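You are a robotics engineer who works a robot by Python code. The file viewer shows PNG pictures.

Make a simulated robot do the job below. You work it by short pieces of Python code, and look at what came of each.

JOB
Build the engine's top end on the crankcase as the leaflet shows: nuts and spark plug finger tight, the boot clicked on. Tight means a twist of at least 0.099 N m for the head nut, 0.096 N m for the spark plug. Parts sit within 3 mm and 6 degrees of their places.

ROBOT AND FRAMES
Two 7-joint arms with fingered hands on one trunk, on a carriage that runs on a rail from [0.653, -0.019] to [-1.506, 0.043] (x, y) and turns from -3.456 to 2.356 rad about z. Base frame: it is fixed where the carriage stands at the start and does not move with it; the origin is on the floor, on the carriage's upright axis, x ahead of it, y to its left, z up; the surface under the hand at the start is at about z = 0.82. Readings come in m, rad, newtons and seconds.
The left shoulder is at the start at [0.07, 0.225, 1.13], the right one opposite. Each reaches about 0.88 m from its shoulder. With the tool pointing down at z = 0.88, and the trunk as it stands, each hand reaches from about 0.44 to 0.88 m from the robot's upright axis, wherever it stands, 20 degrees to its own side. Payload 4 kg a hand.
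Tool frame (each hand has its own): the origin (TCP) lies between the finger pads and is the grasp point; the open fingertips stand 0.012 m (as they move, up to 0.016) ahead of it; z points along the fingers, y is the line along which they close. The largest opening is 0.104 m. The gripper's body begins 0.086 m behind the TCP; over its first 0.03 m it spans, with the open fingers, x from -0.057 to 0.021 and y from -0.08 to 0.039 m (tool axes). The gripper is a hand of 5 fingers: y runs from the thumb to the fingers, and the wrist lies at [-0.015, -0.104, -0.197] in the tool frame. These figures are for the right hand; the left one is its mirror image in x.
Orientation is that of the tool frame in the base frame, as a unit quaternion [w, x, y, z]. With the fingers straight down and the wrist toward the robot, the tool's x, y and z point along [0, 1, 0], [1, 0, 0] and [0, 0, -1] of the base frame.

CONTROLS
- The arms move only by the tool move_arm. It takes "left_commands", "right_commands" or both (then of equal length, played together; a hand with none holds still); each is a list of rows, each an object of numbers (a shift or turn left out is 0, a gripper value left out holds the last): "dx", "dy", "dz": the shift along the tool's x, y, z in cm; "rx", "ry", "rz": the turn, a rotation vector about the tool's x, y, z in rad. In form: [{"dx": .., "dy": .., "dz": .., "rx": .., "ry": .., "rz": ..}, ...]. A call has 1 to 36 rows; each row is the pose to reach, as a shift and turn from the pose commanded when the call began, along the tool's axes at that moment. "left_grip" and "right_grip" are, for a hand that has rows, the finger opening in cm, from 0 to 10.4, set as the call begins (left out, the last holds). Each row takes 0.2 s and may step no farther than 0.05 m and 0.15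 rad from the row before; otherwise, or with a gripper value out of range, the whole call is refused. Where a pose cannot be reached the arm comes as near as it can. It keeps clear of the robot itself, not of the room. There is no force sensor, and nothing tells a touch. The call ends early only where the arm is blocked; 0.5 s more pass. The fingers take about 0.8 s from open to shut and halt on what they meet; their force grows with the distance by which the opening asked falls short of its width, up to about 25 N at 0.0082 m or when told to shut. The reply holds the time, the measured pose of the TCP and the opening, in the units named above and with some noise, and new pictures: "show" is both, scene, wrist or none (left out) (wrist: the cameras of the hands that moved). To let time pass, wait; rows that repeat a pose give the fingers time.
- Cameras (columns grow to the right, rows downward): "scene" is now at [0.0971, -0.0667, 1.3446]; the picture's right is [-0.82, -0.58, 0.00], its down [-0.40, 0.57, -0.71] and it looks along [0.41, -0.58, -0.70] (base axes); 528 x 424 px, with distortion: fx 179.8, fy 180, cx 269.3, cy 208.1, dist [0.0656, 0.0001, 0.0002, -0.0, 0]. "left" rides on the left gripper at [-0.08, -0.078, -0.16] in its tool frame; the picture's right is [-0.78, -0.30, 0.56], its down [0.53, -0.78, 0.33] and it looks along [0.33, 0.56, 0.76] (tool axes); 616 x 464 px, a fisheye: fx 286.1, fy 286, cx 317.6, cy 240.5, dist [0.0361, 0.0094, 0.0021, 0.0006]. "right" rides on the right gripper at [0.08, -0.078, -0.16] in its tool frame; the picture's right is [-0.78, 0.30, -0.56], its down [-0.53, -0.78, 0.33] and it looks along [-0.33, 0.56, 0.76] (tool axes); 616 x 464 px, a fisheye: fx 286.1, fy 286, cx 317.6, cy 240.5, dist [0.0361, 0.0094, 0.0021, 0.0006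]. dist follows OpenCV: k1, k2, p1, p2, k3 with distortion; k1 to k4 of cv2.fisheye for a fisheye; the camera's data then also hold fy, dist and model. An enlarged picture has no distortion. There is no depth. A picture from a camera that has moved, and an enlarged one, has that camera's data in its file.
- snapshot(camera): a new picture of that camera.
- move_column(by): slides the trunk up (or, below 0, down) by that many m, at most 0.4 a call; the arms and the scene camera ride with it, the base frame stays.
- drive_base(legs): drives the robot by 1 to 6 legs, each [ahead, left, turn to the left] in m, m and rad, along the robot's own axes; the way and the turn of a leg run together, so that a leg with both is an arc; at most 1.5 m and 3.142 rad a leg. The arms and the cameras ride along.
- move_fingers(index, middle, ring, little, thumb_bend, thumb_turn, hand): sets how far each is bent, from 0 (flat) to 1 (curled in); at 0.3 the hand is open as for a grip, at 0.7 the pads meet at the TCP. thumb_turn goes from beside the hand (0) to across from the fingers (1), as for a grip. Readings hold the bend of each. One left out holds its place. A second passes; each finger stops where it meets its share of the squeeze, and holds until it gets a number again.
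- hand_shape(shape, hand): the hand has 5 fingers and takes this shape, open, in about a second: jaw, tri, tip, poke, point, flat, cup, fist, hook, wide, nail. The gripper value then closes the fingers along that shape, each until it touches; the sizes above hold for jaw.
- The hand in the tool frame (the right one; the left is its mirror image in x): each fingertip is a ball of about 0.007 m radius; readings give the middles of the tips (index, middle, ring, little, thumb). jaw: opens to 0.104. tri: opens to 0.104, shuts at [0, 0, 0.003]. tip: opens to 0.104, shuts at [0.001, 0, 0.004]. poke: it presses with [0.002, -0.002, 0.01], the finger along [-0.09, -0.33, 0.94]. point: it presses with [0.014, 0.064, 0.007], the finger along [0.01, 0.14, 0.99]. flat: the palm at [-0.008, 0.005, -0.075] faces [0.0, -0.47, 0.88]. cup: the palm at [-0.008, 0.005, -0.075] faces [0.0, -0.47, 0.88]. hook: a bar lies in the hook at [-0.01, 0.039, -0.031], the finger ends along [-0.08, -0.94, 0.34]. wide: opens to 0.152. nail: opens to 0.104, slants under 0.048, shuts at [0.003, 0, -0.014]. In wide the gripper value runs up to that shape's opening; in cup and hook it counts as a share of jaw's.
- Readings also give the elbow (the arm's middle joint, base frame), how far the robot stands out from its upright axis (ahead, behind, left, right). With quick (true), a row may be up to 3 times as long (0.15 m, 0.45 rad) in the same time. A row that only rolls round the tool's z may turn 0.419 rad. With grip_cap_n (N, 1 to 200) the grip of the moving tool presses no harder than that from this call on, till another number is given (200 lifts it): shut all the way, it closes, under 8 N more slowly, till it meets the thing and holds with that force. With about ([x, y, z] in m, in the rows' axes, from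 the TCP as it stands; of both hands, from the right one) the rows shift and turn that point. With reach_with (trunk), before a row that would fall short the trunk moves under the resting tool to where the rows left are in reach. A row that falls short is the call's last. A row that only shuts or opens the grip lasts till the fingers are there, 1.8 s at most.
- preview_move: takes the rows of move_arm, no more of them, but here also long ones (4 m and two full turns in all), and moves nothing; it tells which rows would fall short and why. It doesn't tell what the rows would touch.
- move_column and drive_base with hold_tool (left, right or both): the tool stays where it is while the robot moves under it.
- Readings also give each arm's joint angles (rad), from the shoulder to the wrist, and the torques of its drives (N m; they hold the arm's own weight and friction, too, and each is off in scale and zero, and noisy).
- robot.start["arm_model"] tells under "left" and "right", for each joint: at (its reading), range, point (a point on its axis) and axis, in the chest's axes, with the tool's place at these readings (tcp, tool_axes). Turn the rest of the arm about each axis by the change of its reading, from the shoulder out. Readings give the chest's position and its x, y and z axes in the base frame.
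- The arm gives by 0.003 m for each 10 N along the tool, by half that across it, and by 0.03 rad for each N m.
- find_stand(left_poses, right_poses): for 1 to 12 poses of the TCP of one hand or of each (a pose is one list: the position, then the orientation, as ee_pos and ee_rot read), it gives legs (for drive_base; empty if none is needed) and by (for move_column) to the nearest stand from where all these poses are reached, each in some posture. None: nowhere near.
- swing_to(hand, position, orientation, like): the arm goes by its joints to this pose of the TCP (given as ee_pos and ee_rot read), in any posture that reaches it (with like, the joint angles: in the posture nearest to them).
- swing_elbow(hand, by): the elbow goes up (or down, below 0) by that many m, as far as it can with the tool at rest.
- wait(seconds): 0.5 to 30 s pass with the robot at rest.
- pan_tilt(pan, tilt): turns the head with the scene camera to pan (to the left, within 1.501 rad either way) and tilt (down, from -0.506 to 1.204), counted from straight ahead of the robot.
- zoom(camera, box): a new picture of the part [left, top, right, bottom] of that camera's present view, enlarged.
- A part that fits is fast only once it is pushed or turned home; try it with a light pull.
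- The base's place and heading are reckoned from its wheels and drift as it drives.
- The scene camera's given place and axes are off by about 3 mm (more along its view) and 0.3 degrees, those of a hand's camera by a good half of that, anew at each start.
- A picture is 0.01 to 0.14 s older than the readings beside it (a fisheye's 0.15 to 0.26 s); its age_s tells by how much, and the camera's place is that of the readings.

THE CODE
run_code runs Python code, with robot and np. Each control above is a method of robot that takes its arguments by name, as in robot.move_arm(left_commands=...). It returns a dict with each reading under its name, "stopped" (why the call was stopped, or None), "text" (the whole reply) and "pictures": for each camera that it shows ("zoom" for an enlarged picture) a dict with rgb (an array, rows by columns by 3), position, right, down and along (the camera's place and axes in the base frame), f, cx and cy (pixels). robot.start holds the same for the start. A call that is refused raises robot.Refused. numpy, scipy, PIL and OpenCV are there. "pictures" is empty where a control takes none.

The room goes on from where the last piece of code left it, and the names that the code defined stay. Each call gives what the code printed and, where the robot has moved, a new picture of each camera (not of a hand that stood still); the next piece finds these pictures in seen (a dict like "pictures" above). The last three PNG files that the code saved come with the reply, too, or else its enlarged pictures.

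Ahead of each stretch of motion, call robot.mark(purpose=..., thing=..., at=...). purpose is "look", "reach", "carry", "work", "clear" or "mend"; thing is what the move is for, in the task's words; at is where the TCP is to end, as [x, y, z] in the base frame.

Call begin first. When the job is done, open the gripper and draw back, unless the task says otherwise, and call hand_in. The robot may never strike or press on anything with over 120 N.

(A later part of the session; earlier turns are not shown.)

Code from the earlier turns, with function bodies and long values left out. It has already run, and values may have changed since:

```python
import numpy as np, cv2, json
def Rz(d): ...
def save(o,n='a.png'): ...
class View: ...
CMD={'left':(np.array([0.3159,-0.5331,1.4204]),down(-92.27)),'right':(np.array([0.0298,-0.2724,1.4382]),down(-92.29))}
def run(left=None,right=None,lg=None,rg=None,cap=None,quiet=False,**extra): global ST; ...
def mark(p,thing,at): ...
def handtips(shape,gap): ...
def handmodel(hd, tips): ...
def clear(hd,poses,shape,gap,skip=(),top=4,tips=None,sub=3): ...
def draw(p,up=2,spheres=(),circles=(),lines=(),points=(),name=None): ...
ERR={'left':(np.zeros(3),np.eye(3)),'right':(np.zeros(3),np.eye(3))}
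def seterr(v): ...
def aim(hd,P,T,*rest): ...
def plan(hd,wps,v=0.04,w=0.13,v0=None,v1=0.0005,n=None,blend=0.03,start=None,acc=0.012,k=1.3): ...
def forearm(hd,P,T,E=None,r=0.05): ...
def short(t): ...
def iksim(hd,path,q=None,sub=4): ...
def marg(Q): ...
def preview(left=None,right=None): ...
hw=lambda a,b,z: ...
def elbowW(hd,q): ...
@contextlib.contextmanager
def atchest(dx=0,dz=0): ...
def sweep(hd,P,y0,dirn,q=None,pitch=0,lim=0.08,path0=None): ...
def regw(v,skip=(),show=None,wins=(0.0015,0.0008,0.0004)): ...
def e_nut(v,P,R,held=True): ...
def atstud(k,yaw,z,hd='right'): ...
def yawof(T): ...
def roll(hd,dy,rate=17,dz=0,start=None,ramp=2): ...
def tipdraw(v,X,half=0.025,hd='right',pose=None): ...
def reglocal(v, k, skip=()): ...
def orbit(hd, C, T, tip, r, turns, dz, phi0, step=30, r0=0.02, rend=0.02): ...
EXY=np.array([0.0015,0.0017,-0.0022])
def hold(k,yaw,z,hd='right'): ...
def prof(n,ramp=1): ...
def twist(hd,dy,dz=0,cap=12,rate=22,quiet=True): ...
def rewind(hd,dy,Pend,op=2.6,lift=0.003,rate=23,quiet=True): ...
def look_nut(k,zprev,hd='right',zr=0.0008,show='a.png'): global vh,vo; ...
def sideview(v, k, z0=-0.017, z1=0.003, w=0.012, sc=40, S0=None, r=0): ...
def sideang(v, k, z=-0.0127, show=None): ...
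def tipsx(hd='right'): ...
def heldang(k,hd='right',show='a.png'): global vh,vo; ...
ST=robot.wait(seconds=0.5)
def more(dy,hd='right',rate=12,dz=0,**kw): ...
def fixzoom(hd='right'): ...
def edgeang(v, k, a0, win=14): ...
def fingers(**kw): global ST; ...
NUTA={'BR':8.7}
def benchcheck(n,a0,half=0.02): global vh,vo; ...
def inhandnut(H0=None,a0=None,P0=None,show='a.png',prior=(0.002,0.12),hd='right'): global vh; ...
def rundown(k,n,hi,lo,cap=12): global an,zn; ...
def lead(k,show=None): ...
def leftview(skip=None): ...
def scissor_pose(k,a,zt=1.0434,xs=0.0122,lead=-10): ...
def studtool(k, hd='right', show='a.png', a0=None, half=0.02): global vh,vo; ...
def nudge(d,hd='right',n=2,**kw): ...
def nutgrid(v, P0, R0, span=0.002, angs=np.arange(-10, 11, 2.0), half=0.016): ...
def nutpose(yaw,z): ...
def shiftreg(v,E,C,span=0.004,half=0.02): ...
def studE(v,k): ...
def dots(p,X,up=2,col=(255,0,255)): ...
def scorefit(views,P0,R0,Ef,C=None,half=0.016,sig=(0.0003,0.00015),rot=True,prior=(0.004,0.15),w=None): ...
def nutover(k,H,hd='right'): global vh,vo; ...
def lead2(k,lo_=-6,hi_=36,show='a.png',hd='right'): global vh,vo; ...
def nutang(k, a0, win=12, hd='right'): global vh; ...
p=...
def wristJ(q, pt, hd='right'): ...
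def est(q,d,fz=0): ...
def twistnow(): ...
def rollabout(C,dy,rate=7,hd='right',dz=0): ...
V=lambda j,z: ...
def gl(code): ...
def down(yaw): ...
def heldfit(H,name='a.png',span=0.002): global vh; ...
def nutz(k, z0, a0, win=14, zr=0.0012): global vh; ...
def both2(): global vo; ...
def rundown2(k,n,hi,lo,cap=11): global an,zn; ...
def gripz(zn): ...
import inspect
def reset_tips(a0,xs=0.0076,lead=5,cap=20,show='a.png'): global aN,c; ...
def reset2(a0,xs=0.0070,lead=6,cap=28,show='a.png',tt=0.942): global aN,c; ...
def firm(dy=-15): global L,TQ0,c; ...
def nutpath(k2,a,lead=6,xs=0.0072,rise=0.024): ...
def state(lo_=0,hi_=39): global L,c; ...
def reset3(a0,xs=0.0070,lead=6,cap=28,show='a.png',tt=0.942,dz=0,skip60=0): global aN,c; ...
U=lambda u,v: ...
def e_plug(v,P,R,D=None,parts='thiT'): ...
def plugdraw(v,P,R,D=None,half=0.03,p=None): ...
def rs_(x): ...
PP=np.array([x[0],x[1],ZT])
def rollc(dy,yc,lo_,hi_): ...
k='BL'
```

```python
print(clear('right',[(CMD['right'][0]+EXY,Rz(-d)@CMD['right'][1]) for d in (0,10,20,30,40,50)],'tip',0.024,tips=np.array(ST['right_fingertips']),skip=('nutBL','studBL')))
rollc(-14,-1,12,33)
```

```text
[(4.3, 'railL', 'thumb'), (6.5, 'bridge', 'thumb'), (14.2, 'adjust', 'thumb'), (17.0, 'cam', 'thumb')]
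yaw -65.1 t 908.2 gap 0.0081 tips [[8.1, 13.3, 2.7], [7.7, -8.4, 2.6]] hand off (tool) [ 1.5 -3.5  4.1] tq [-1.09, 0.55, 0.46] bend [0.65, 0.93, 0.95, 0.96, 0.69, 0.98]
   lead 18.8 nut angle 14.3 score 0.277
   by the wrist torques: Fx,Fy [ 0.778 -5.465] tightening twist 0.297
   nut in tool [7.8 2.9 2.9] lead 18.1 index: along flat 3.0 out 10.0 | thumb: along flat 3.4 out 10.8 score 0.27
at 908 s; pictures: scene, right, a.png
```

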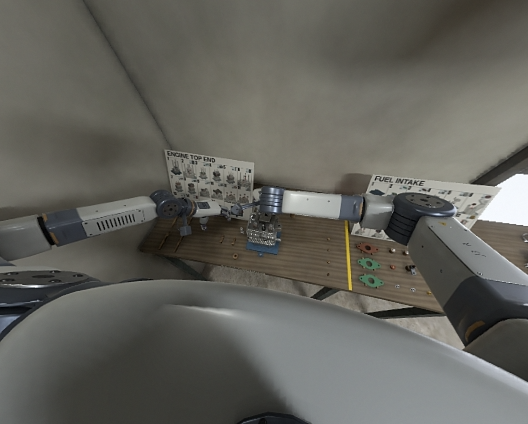

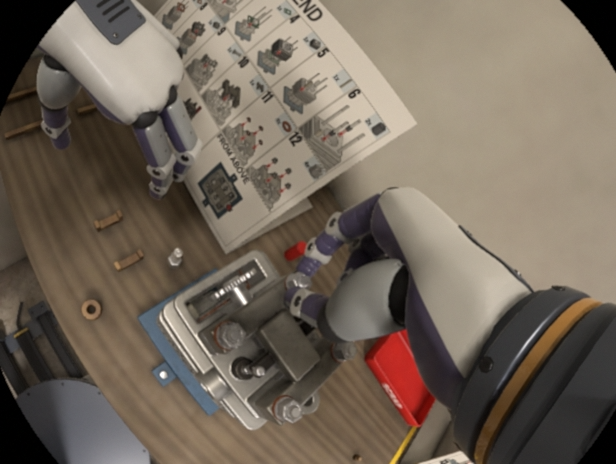

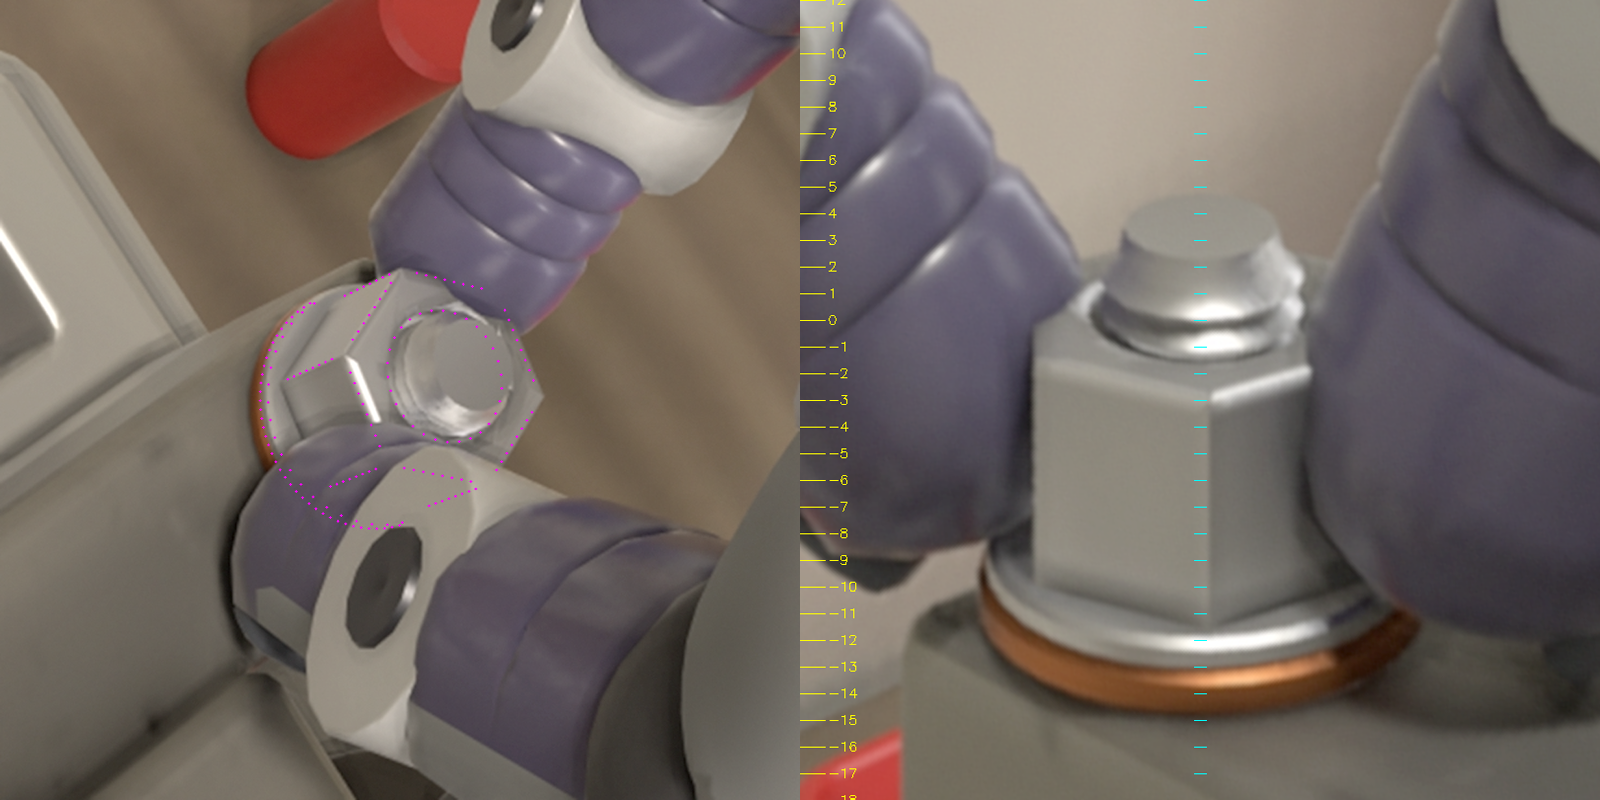

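```python
rollc(-11,-1,15,36)
```

```text
yaw -76.1 t 909.0 gap 0.0024 tips [[6.3, 11.2, 2.3], [9.1, -5.9, 2.2]] hand off (tool) [-0.9 -2.8  4.6] tq [-1.09, 1.37, 0.59] bend [0.69, 0.93, 0.95, 0.96, 0.69, 0.98]
   lead 30.0 nut angle 14.1 score 0.288
   by the wrist torques: Fx,Fy [-3.59  -6.122] tightening twist 0.25
   nut in tool [11.9  1.5  1.2] lead 29.8 index: along flat 9.7 out 5.6 | thumb: along flat 1.3 out 7.8 score 0.29
at 909 s; pictures: scene, right, a.png
```

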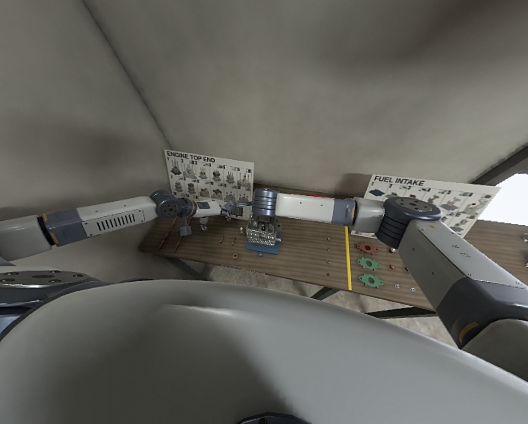

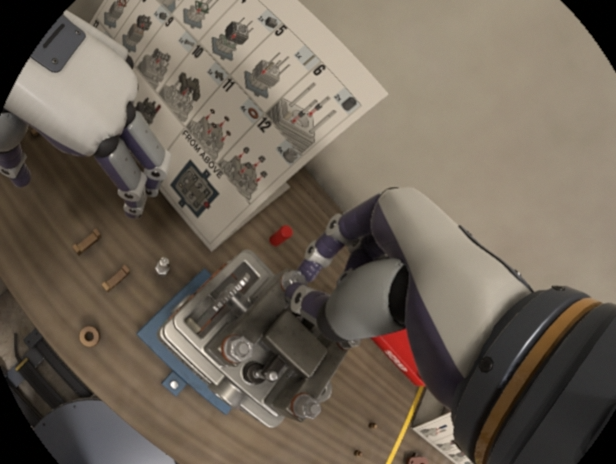

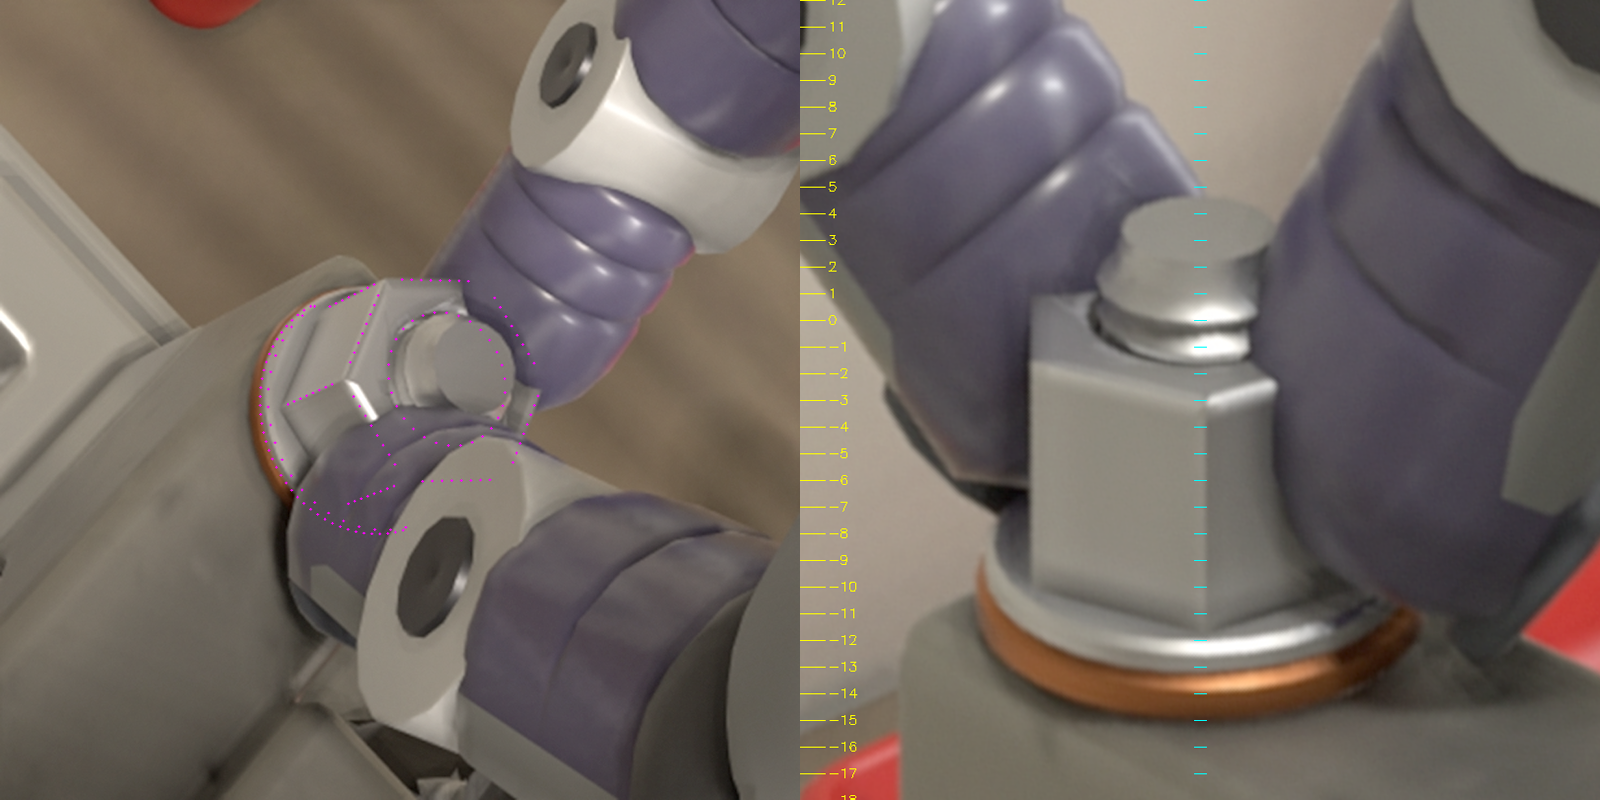

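```python
fingers(index=0.605,thumb_bend=0.60,thumb_turn=0.942)
aN=nutang(k,-46.); NUTA['BL']=aN%60
k='FR'; aN=-14.2; tp=np.array(ST['right_fingertips'])
ps=nutpath(k,aN,lead=5,xs=0.0052); ps=[(P+[0,0,0.0008*min(1,i/3)],T) for i,(P,T) in enumerate(ps)]
cl=clear('right',[(P+EXY,T) for P,T in ps],'tip',0.024,tips=tp); print(len(ps),cl); print(short(preview(right=ps)))
if cl[0][0]>0:
    mark('reach','head nut',ps[-1][0]+EXY)
    run(right=ps,cap=28,quiet=True)
    aN=nutang(k,aN); c=studtool(k,a0=aN); print(tipsx(),ST['t'])
    if 0.0058<c[0]<0.0074:
        mark('work','head nut',CMD['right'][0]+EXY)
        TQ0=np.array(ST['right_joint torques'][4:])
        fingers(index=0.78,thumb_bend=0.78); state(2,12)
```

```text
{'index': 0.605, 'thumb_bend': 0.6, 'thumb_turn': 0.942, 'hand': 'right'} t 910.4 None gap 0.0264 shape fingers tips [[5.8, 20.7, 4.1], [9.1, -20.8, 2.4]] hand off (tool) [ 3.8 -0.3  3. ] tq [-0.31, -0.56, -0.2] bend [0.6, 0.93, 0.95, 0.96, 0.61, 0.96]
   nut angle -44.3 score 0.39
13 [(1.6, 'adjust', 'f0'), (5.7, 'nutFR', 'f0'), (5.8, 'bridge', 'f0'), (7.7, 'nutBL', 'f0')]
every row is in reach
   nut angle -13.5 score 0.429
   nut in tool [ 6.7 -1.2  2.9] lead 5.7 index: along flat 2.6 out 21.2 | thumb: along flat 2.7 out 20.8 score 0.4
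[[6.3, 20.1, 4.5], [7.3, -22.2, 2.9]] 913.3
{'index': 0.78, 'thumb_bend': 0.78, 'hand': 'right'} t 914.6 None gap 0.007 shape fingers tips [[9.0, 13.8, 2.8], [10.0, -7.7, 1.6]] hand off (tool) [-2.3 -1.4  5.3] tq [0.16, 1.86, 0.33] bend [0.66, 0.93, 0.95, 0.96, 0.69, 0.97]
   lead 5.8 nut angle 46.4 score 0.284
   by the wrist torques: Fx,Fy [-3.305 -5.164] tightening twist -0.028
   nut in tool [7.  2.9 1.8] lead 5.9 index: along flat -0.8 out 11.0 | thumb: along flat 4.0 out 10.3 score 0.3
at 915 s; pictures: scene, right, a.png
```

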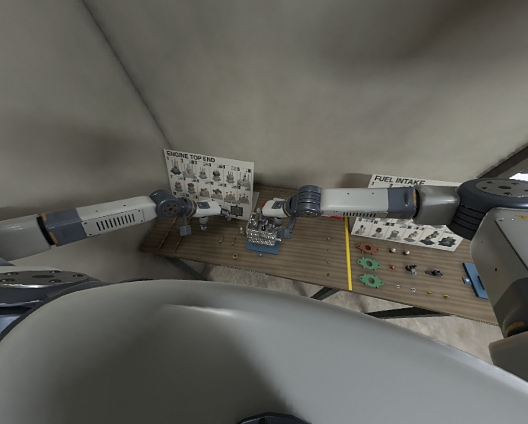

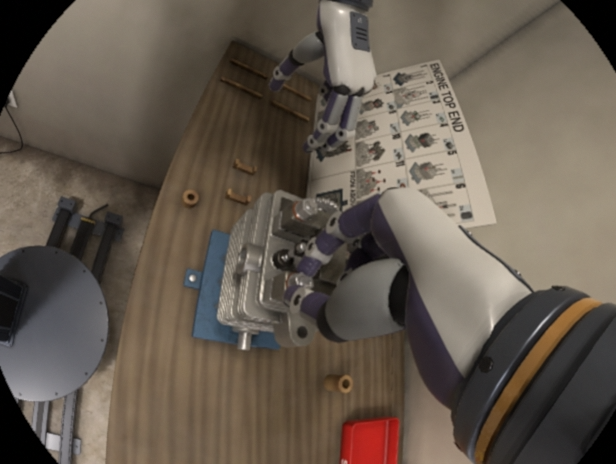

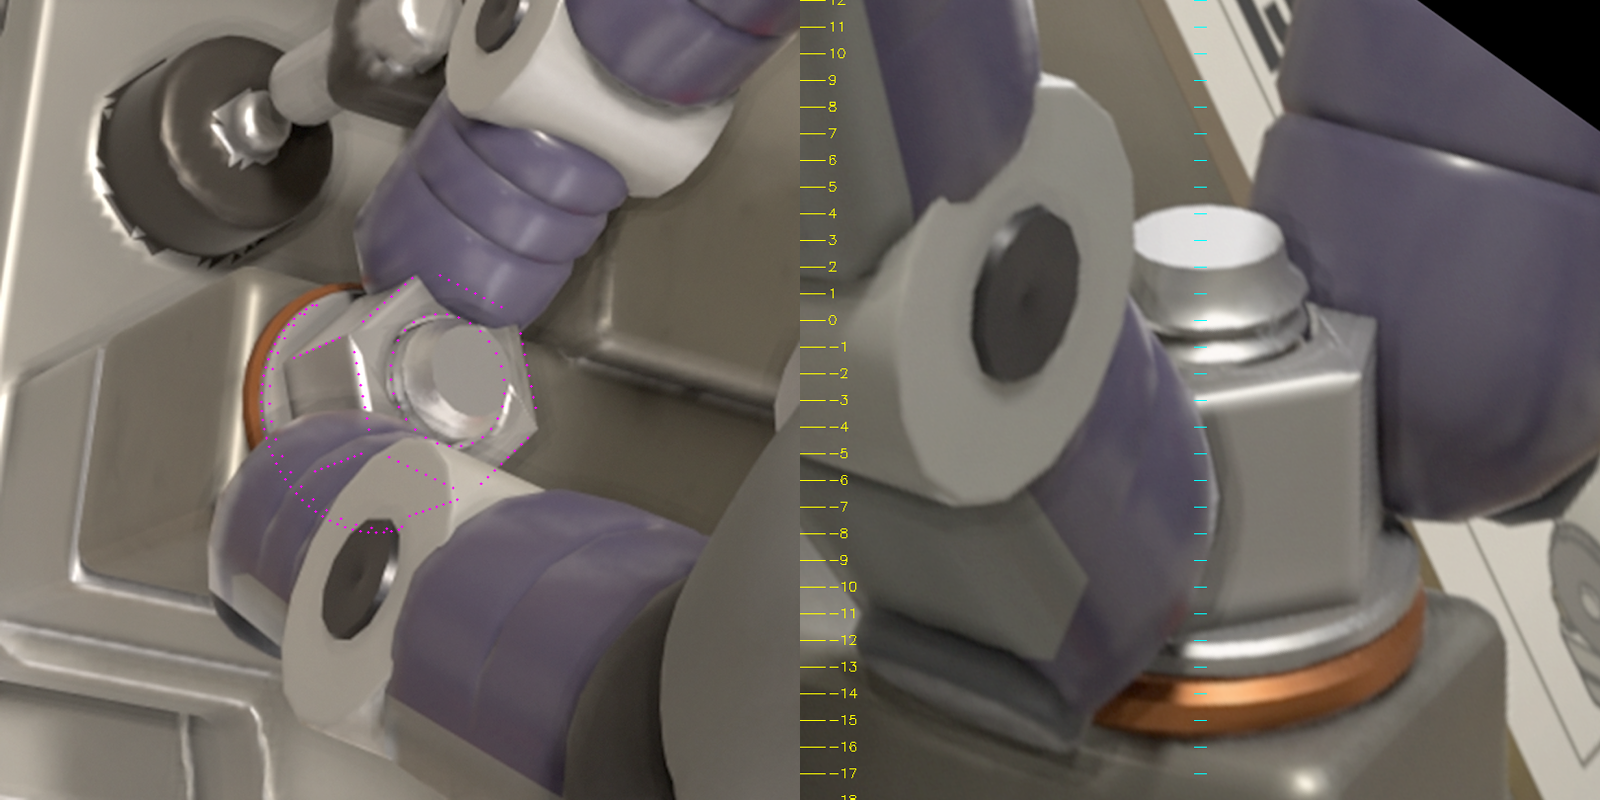

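```python
rollc(-10,-10,6,21)
```

```text
yaw -29.2 t 915.4 gap 0.0074 tips [[9.7, 14.5, 2.5], [8.8, -8.4, 2.1]] hand off (tool) [ 2.1 -3.1  2.8] tq [-0.43, 1.55, 0.3] bend [0.66, 0.93, 0.95, 0.96, 0.69, 0.98]
   lead 16.5 nut angle 47.7 score 0.287
   by the wrist torques: Fx,Fy [-0.731 -5.386] tightening twist 0.044
   nut in tool [8.  3.1 2.5] lead 16.1 index: along flat 1.5 out 11.4 | thumb: along flat 4.0 out 10.8 score 0.29
at 915 s; pictures: scene, right, a.png
```

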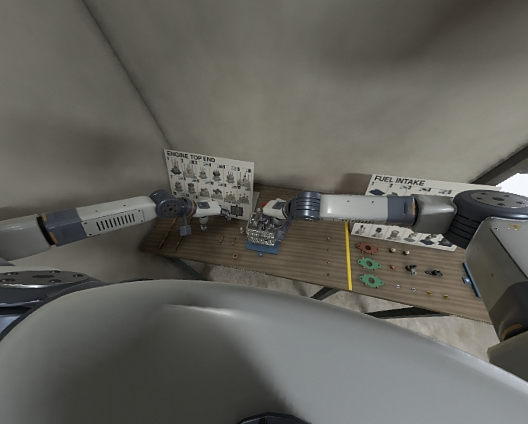

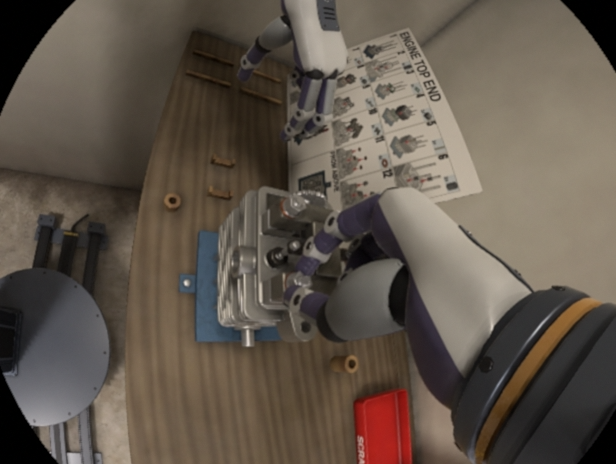

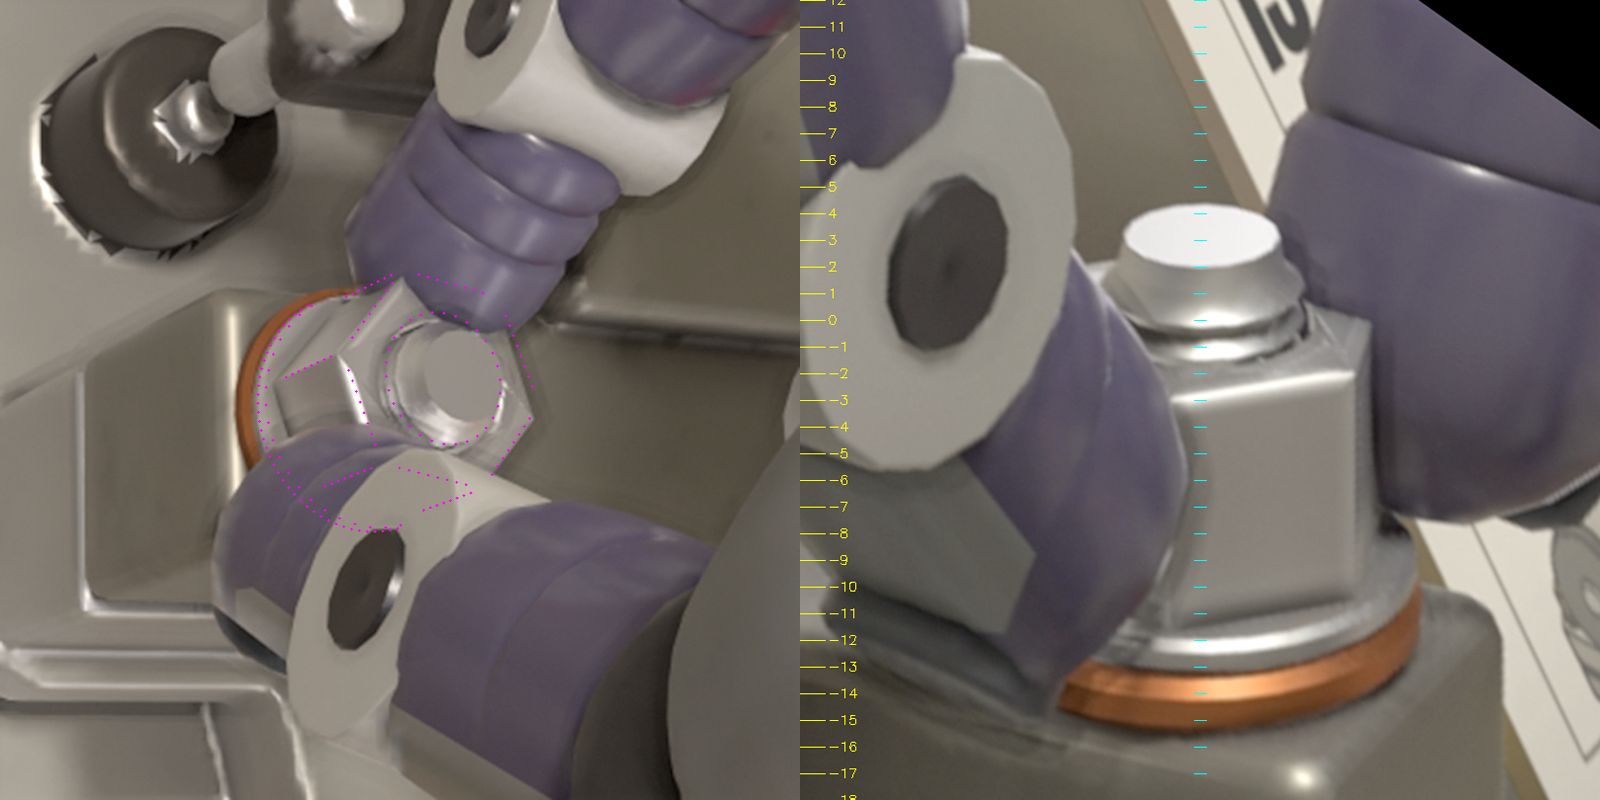

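```python
rollc(-7,-15,12,30)
```

```text
yaw -36.2 t 916.2 gap 0.0074 tips [[9.7, 14.5, 2.5], [8.8, -7.9, 1.8]] hand off (tool) [ 1.7 -3.3  4. ] tq [-0.98, 0.96, 0.34] bend [0.65, 0.93, 0.95, 0.96, 0.69, 0.98]
   lead 17.2 nut angle 41.6 score 0.284
   by the wrist torques: Fx,Fy [ 2.13  -5.541] tightening twist 0.218
   nut in tool [7.9 3.7 3.4] lead 16.7 index: along flat 1.4 out 10.8 | thumb: along flat 4.2 out 10.9 score 0.29
at 916 s; pictures: scene, right, a.png
```

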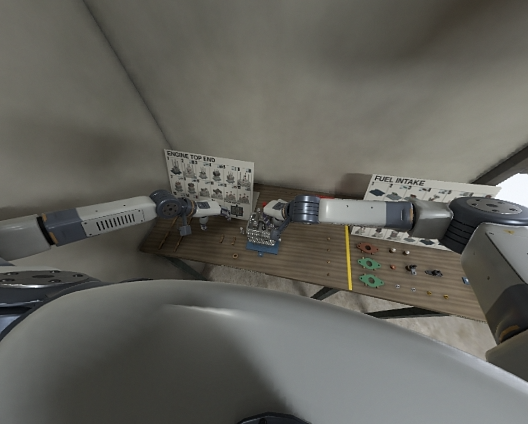

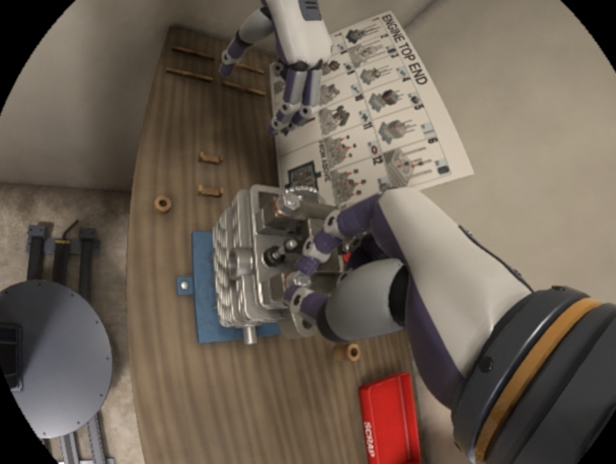

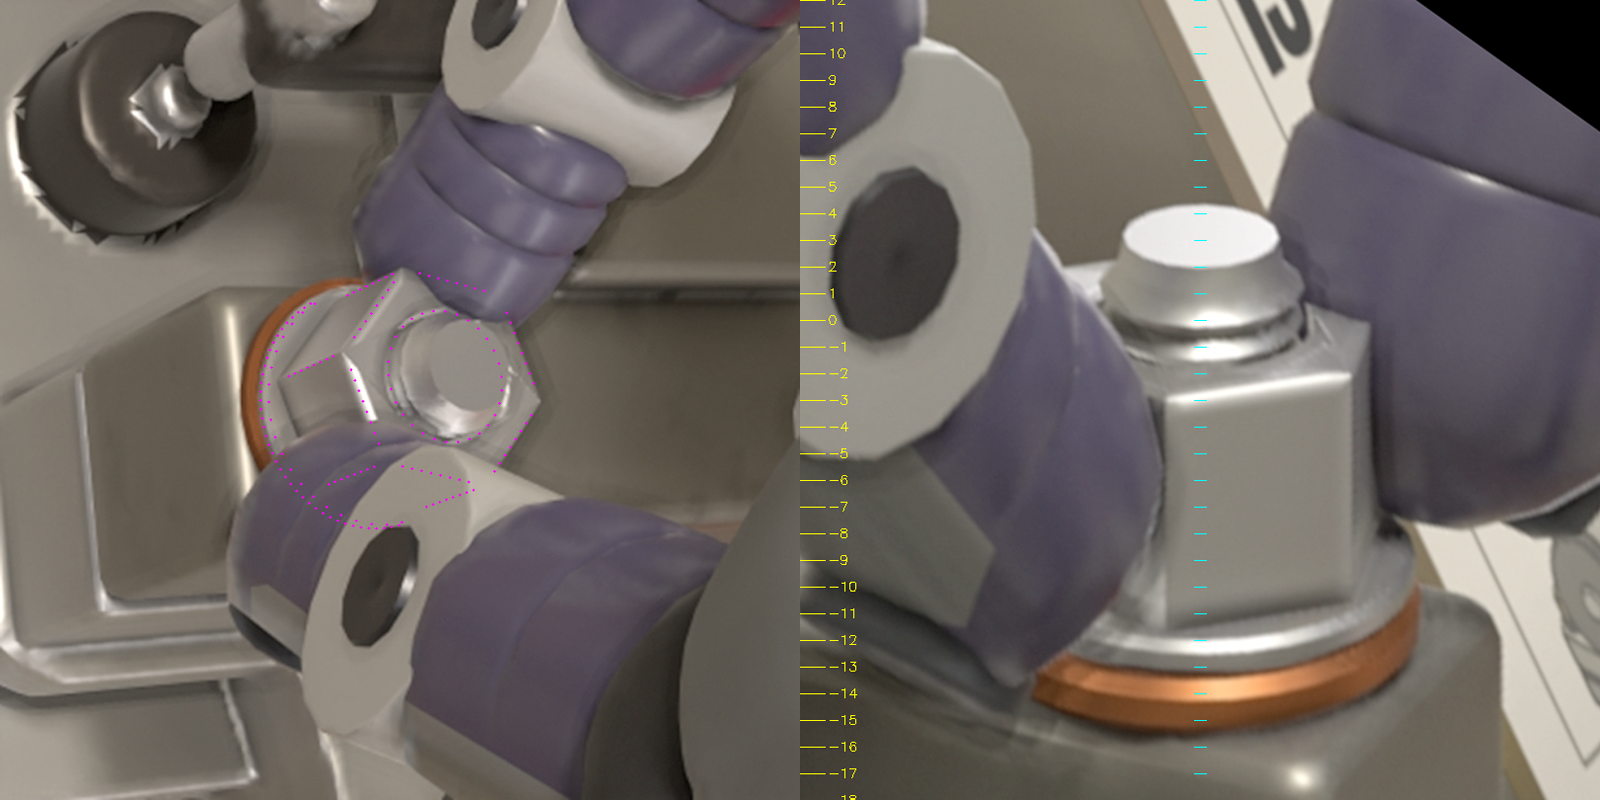

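```python
rollc(-7,-10,18,36)
```

```text
yaw -43.2 t 917.0 gap 0.0078 tips [[9.7, 14.5, 2.5], [7.3, -8.0, 3.1]] hand off (tool) [ 2.6 -3.2  3.9] tq [-1.33, 0.71, 0.36] bend [0.65, 0.93, 0.95, 0.96, 0.69, 0.98]
   lead 25.5 nut angle 42.6 score 0.304
   by the wrist torques: Fx,Fy [ 3.048 -6.439] tightening twist 0.263
   nut in tool [8.5 2.7 2.7] lead 25.2 index: along flat 3.9 out 11.2 | thumb: along flat 3.5 out 10.2 score 0.29
at 917 s; pictures: scene, right, a.png
```

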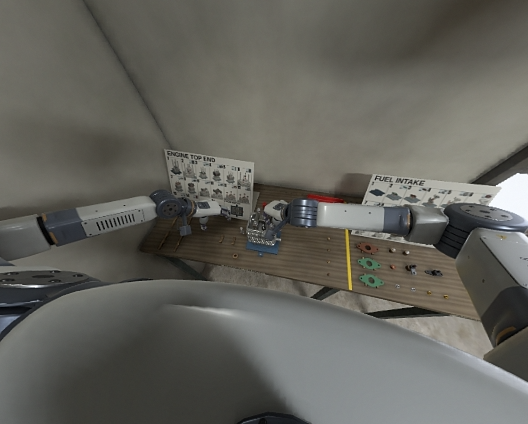

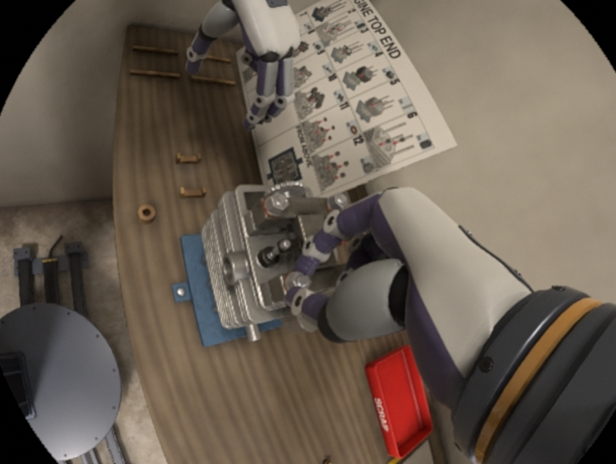

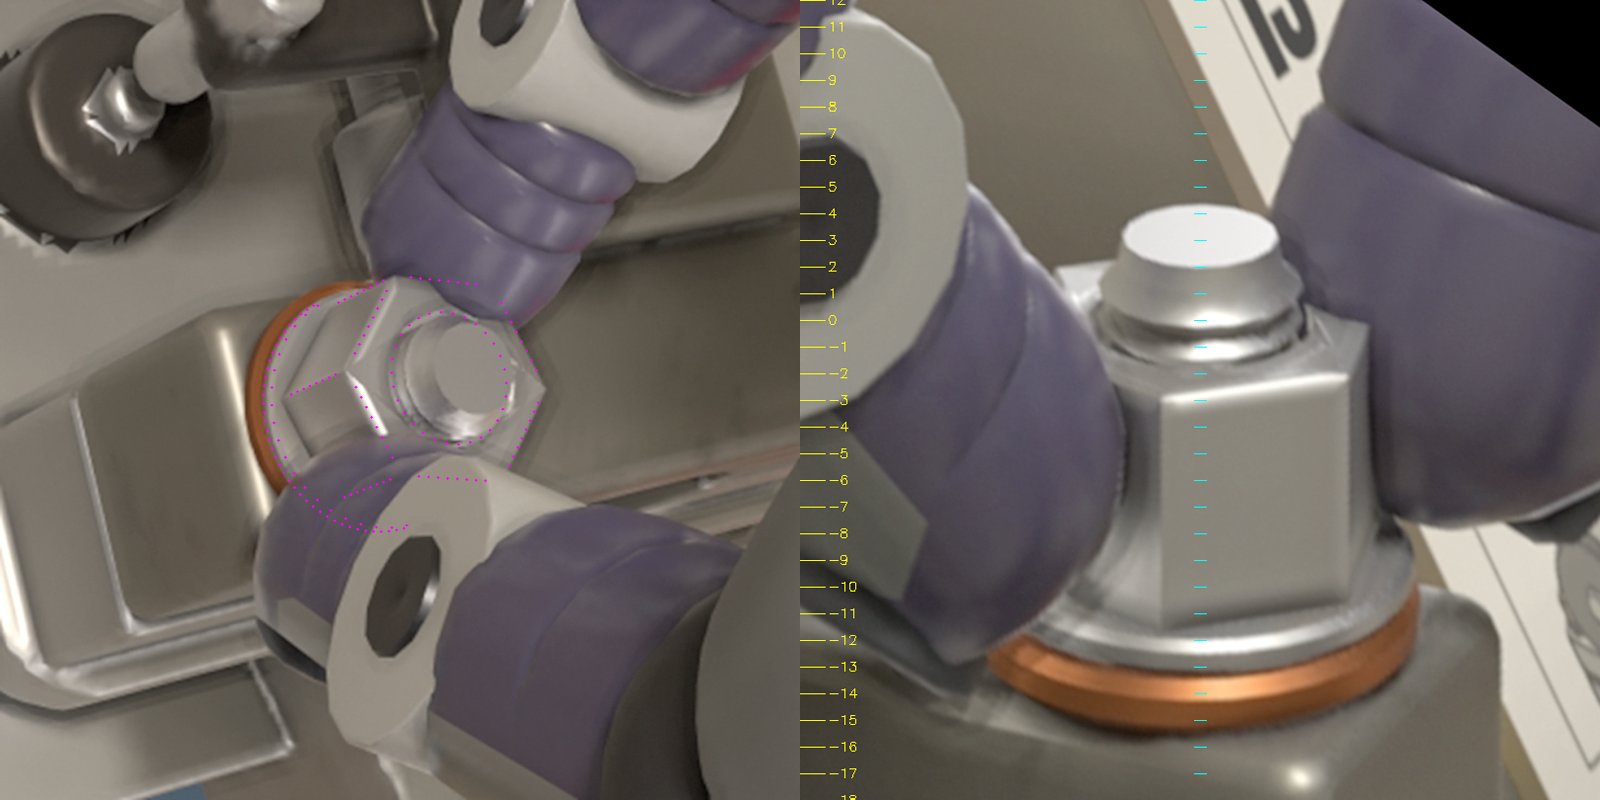

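```python
rollc(-5,2,21,39)
```

```text
yaw -48.2 t 917.7 gap 0.0029 tips [[9.1, 11.1, 2.1], [7.7, -7.0, 1.8]] hand off (tool) [-2.9 -2.   3.5] tq [-0.32, 2.12, 0.65] bend [0.69, 0.93, 0.95, 0.96, 0.69, 0.98]
   lead 36.0 nut angle 48.1 score 0.287
   by the wrist torques: Fx,Fy [-5.369 -6.168] tightening twist 0.258
   nut in tool [10.9  1.9  3.2] lead -24.3 index: along flat -2.1 out 9.2 | thumb: along flat -6.6 out 6.7 score 0.28
at 918 s; pictures: scene, right, a.png
```

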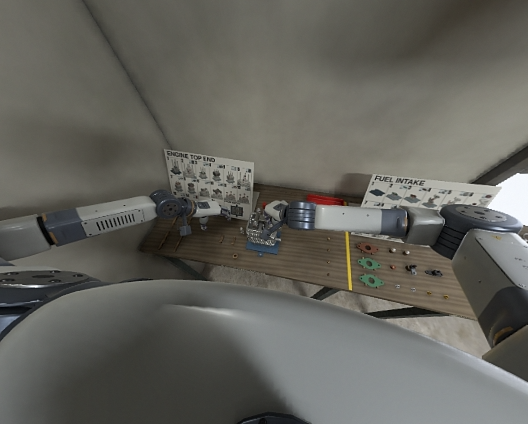

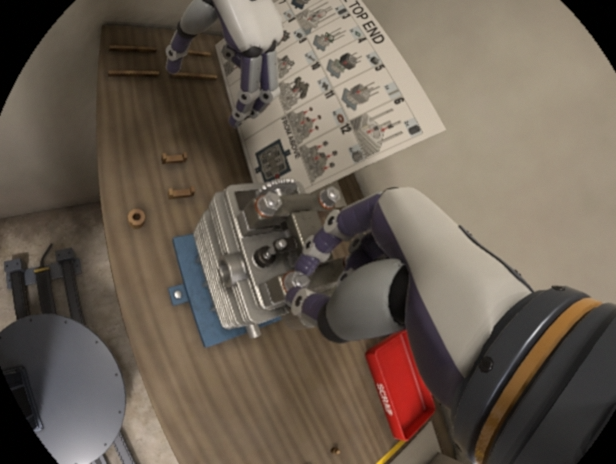

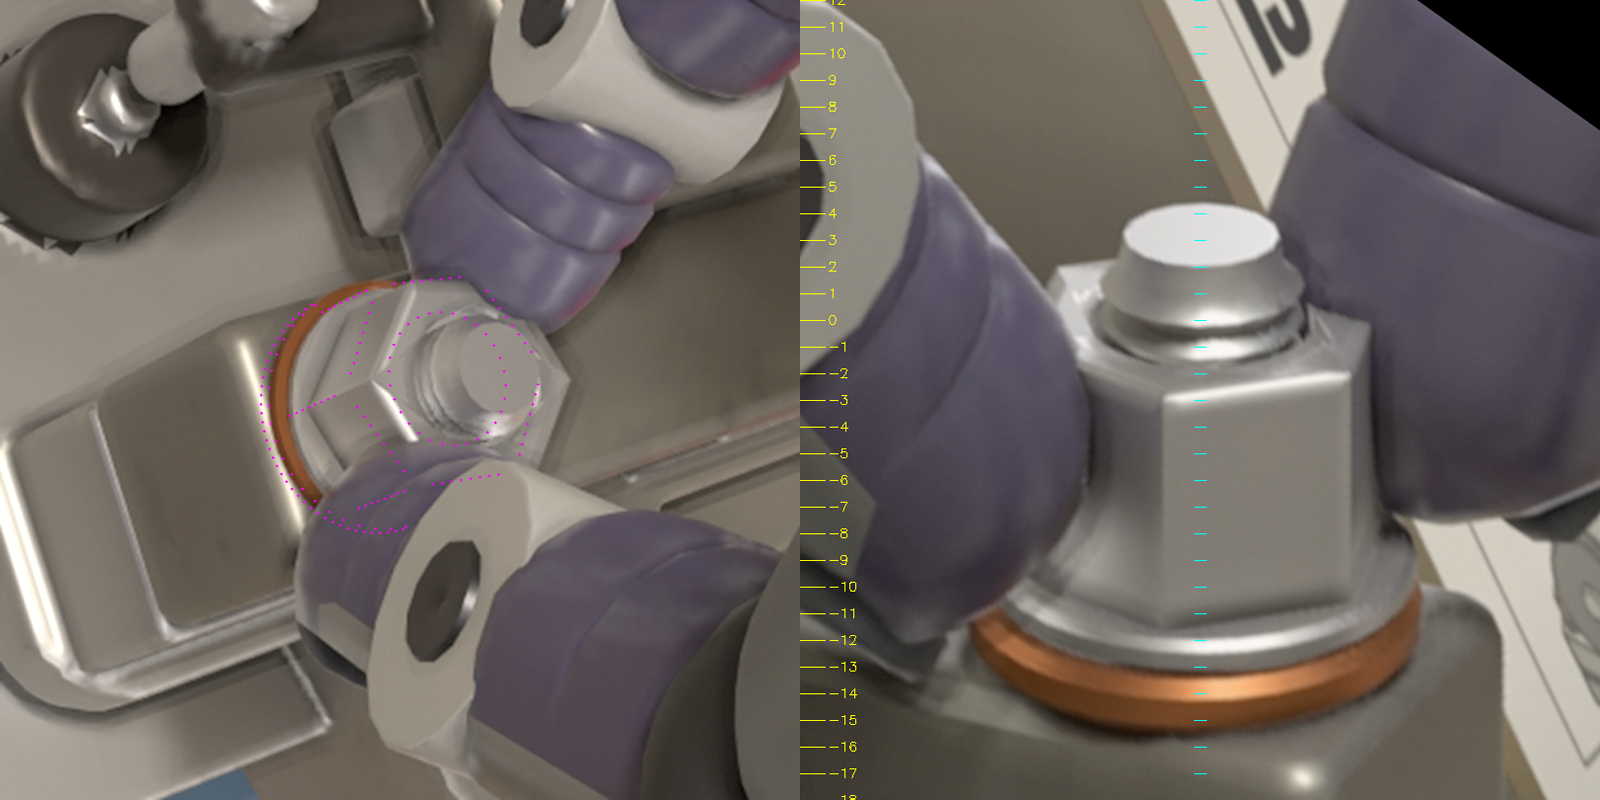

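```python
mark('clear','head nut',CMD['right'][0]+EXY)
fingers(index=0.605,thumb_bend=0.60,thumb_turn=0.942)
aN=nutang(k,-15.); NUTA['FR']=aN%60
vr=View('right'); regw(vr)
HB=hw(-57,0,38); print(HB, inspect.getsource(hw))
p=vr.look(HB,0.03); save(draw(p,2,circles=[(HB,0.0052),(HB,0.007)]),'a.png')
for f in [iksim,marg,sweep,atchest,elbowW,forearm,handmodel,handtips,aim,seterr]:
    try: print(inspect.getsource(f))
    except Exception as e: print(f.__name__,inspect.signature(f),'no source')
print(ERR)
```

```text
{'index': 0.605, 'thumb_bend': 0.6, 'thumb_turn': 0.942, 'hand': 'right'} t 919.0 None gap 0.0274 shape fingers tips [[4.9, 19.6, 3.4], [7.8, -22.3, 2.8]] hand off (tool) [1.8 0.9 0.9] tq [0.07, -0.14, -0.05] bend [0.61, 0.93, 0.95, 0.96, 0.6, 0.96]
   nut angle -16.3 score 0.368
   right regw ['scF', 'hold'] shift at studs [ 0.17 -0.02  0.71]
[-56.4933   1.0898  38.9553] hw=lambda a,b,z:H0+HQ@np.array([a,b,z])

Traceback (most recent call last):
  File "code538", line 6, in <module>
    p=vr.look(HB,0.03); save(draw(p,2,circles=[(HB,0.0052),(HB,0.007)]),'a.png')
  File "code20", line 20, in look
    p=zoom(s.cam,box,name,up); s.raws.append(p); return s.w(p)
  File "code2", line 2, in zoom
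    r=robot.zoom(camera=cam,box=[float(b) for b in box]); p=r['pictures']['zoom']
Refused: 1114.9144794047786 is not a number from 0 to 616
at 919 s; pictures: scene, right, 9955_zoom.png, 9956_zoom.png, 9957_zoom.png
```

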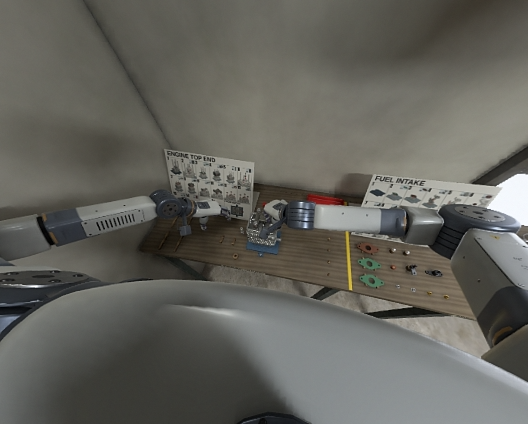

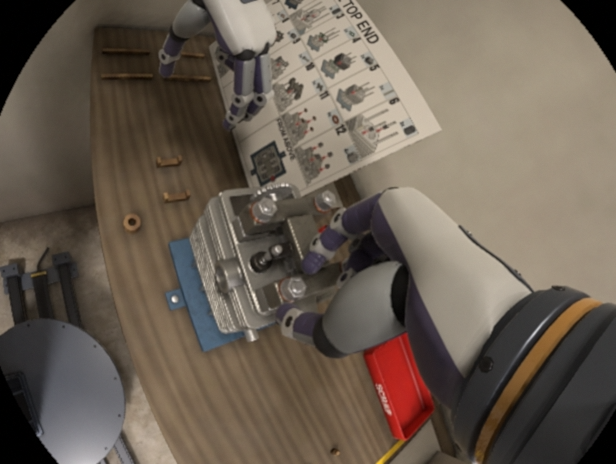

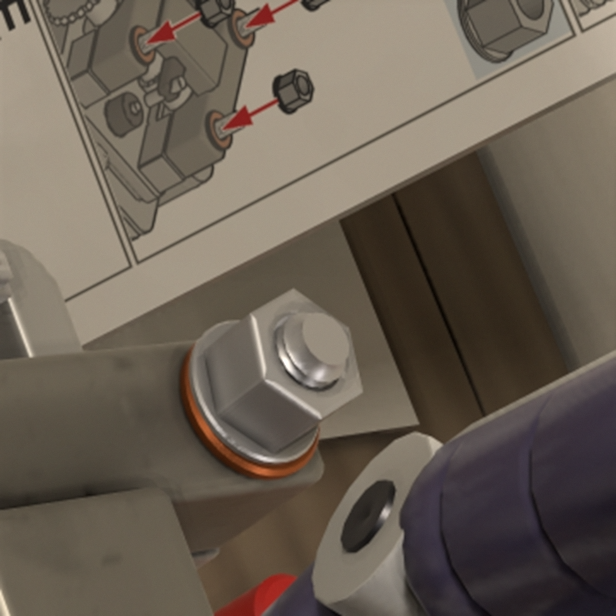

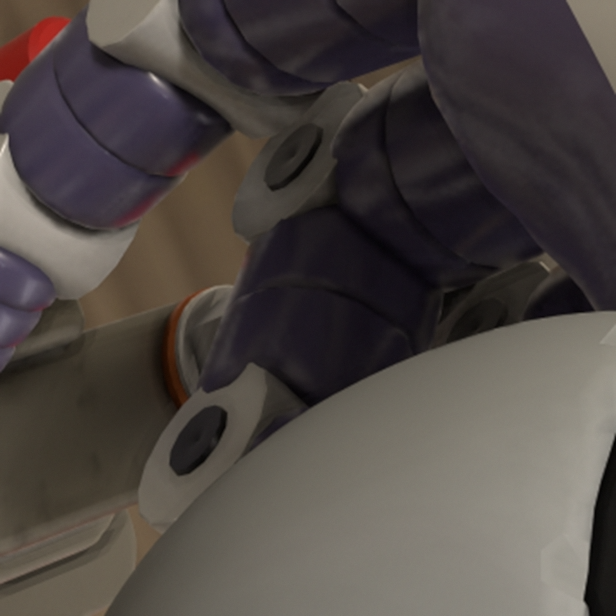

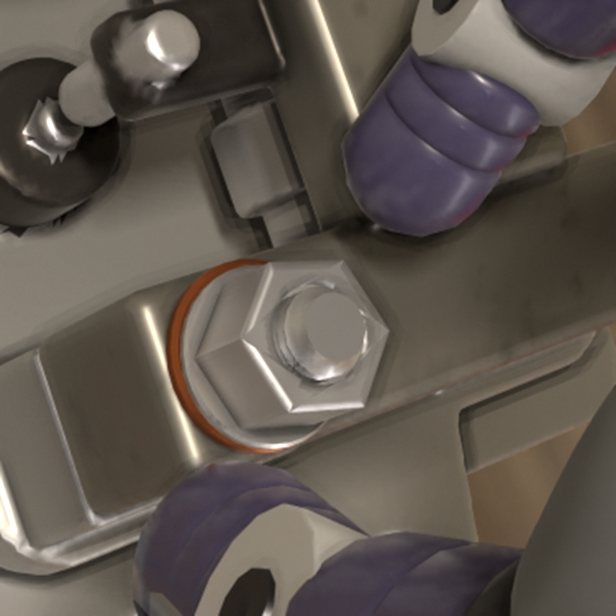

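```python
HB=hw(-0.057,0,0.038); print(HB)
print(ERR,EXY); print(ST['text'])
```

```text
[ 0.4285 -0.4626  0.9933]
{'left': (array([ 0.0003,  0.0003, -0.0003]), array([[ 1.   ,  0.   ,  0.   ],
       [ 0.   ,  1.   , -0.002],
       [ 0.   ,  0.002,  1.   ]])), 'right': (array([ 0.0016,  0.0021, -0.0016]), array([[ 1.    ,  0.0028, -0.0005],
       [-0.0028,  1.    ,  0.0002],
       [ 0.0005, -0.0002,  1.    ]]))} [ 0.0015  0.0017 -0.0022]
t: 919.0
left_ee_pos: [0.682, -0.4403, 0.9872]
left_ee_rot: [0.0, 0.906, -0.423, 0.003]
left_finger_gap: 0.0817
left_shape: tri
left_bend: [0.39, 0.39, 0.95, 0.96, 0.39, 0.98]
left_fingertips: [[-0.0088, 0.0486, 0.004], [0.0089, 0.0481, 0.0033], [0.0251, -0.0072, -0.0552], [0.0368, -0.0082, -0.0621], [0.0005, -0.048, 0.0033]]
left_joint angles: [0.34, 1.258, -0.965, 1.906, 1.264, -0.51, -0.339]
left_joint torques: [5.87, 14.27, 5.99, 3.37, 0.41, 0.92, -0.06]
left_elbow: [0.9391, -0.1511, 1.3291]
right_ee_pos: [0.4492, -0.4405, 1.0451]
right_ee_rot: [0.002, 0.934, 0.356, 0.001]
right_finger_gap: 0.0274
right_shape: fingers
right_bend: [0.61, 0.93, 0.95, 0.96, 0.6, 0.96]
right_fingertips: [[0.0049, 0.0196, 0.0034], [-0.0074, -0.0031, -0.0478], [-0.0242, -0.0068, -0.0563], [-0.0359, -0.0088, -0.0623], [0.0078, -0.0223, 0.0028]]
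right_joint angles: [1.091, 0.389, -1.691, 1.934, 0.503, -1.056, 1.009]
right_joint torques: [14.18, 0.54, 3.14, 2.39, 0.07, -0.14, -0.05]
right_elbow: [0.0506, -0.3517, 1.2891]
trunk travel left (down, up): [-0.933, 0.007]
robot x, y, heading: [0.4042, -0.0133, -1.607]
stands out: [0.486, 0.228, 0.617, 2.128]
chest position: [0.4003, -0.0108, 1.4383]
chest axes: [[-0.0387, -0.9993, 0.0002], [0.9993, -0.0387, -0.0002], [0.0002, 0.0002, 1.0]]
head pan, tilt: [0.201, 1.002]
at 919 s; pictures: none, as the robot has not moved
```

```python
PG=np.array([PP[0],PP[1],0.8745])
tipL=handtips('tip',0.024); tipL[1:4]=[[-0.0074,-0.0031,-0.0478],[-0.0242,-0.0068,-0.0563],[-0.0359,-0.0088,-0.0623]]
def tipsg(g): 
    t=tipL.copy(); t[0]=[0.0005,g/2+.007,.004]; t[4]=[0,-g/2-.007,.0028]; return t
for y in (-100,-110,-120,-130,-140,-160):
    ps=plan('left',[(PG+[0,0,0.05],down(y)),(PG,down(y))]); Q,w=iksim('left',ps)
    print(y,clear('left',[(PG+[0,0,z],down(y)) for z in (0.2,0.15,0.1,0.05,0)],'tip',0.024,tips=tipsg(0.026),skip=('plug',),top=3),w,marg(Q).min(),np.round(Q[-1],2),forearm('left',PG,down(y),elbowW('left',Q[-1]))[:1])
for z in (1.044,1.008):
  for hd,y0 in (('left',-140),('right',-50)):
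    P=np.r_[HB[:2],z]; print(hd,z,sweep(hd,P,y0,1),sweep(hd,P,y0,-1))
```

```text
-100 [(12.9, 'railL', 'camera'), (15.4, 'nutFL', 'camera'), (19.4, 'studFL', 'camera')] 0.0 0.6 [ 0.09  0.67 -0.71  1.69  0.15 -0.79  0.73] [(70, 'headtop')]
-110 [(19.6, 'headtop', 'palm'), (20.1, 'cyltop', 'palm'), (20.6, 'head', 'palm')] 0.0 0.61 [ 0.14  0.73 -0.77  1.67  0.31 -0.68  0.53] [(80, 'headtop')]
-120 [(15.5, 'headtop', 'f0'), (16.0, 'cyltop', 'f0'), (16.5, 'head', 'f0')] 0.0 0.62 [ 0.21  0.79 -0.86  1.63  0.52 -0.59  0.3 ] [(89, 'headtop')]
-130 [(12.0, 'headtop', 'f0'), (12.4, 'cyltop', 'f0'), (13.0, 'head', 'f0')] 0.0 0.63 [ 0.3   0.83 -0.96  1.59  0.78 -0.52  0.01] [(99, 'headtop')]
-140 [(9.3, 'headtop', 'f0'), (9.7, 'cyltop', 'f0'), (10.3, 'head', 'f0')] 0.0 0.64 [ 0.38  0.85 -1.04  1.54  1.08 -0.5  -0.35] [(108, 'headtop')]
-160 [(6.6, 'headtop', 'f0'), (7.1, 'cyltop', 'f0'), (7.6, 'head', 'f0')] 0.0 0.65 [ 0.46  0.82 -1.05  1.41  1.52 -0.66 -1.03] [(120, 'headtop')]
left 1.044 (-60, array([ 0.35,  0.14, -0.91,  1.92, -0.3 , -1.93,  1.33])) (-290, array([ 1.1 ,  0.18, -1.44,  1.23,  1.56, -1.93, -2.34]))
right 1.044 (140, array([ 1.36, -0.2 , -1.94,  1.01,  1.77, -1.8 , -2.82])) (-110, array([ 0.89,  0.15, -1.51,  1.79,  0.27, -1.83,  1.78]))
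left 1.008 (-50, array([ 0.25,  0.04, -0.84,  1.79, -0.46, -1.89,  1.4 ])) (-310, array([ 1.1 ,  0.11, -1.59,  1.18,  1.45, -1.92, -2.66]))
right 1.008 (140, array([ 1.31, -0.25, -2.02,  0.91,  1.78, -1.74, -2.87])) (-120, array([ 0.79,  0.09, -1.47,  1.65,  0.18, -1.86,  1.87]))
at 919 s; pictures: none, as the robot has not moved
```

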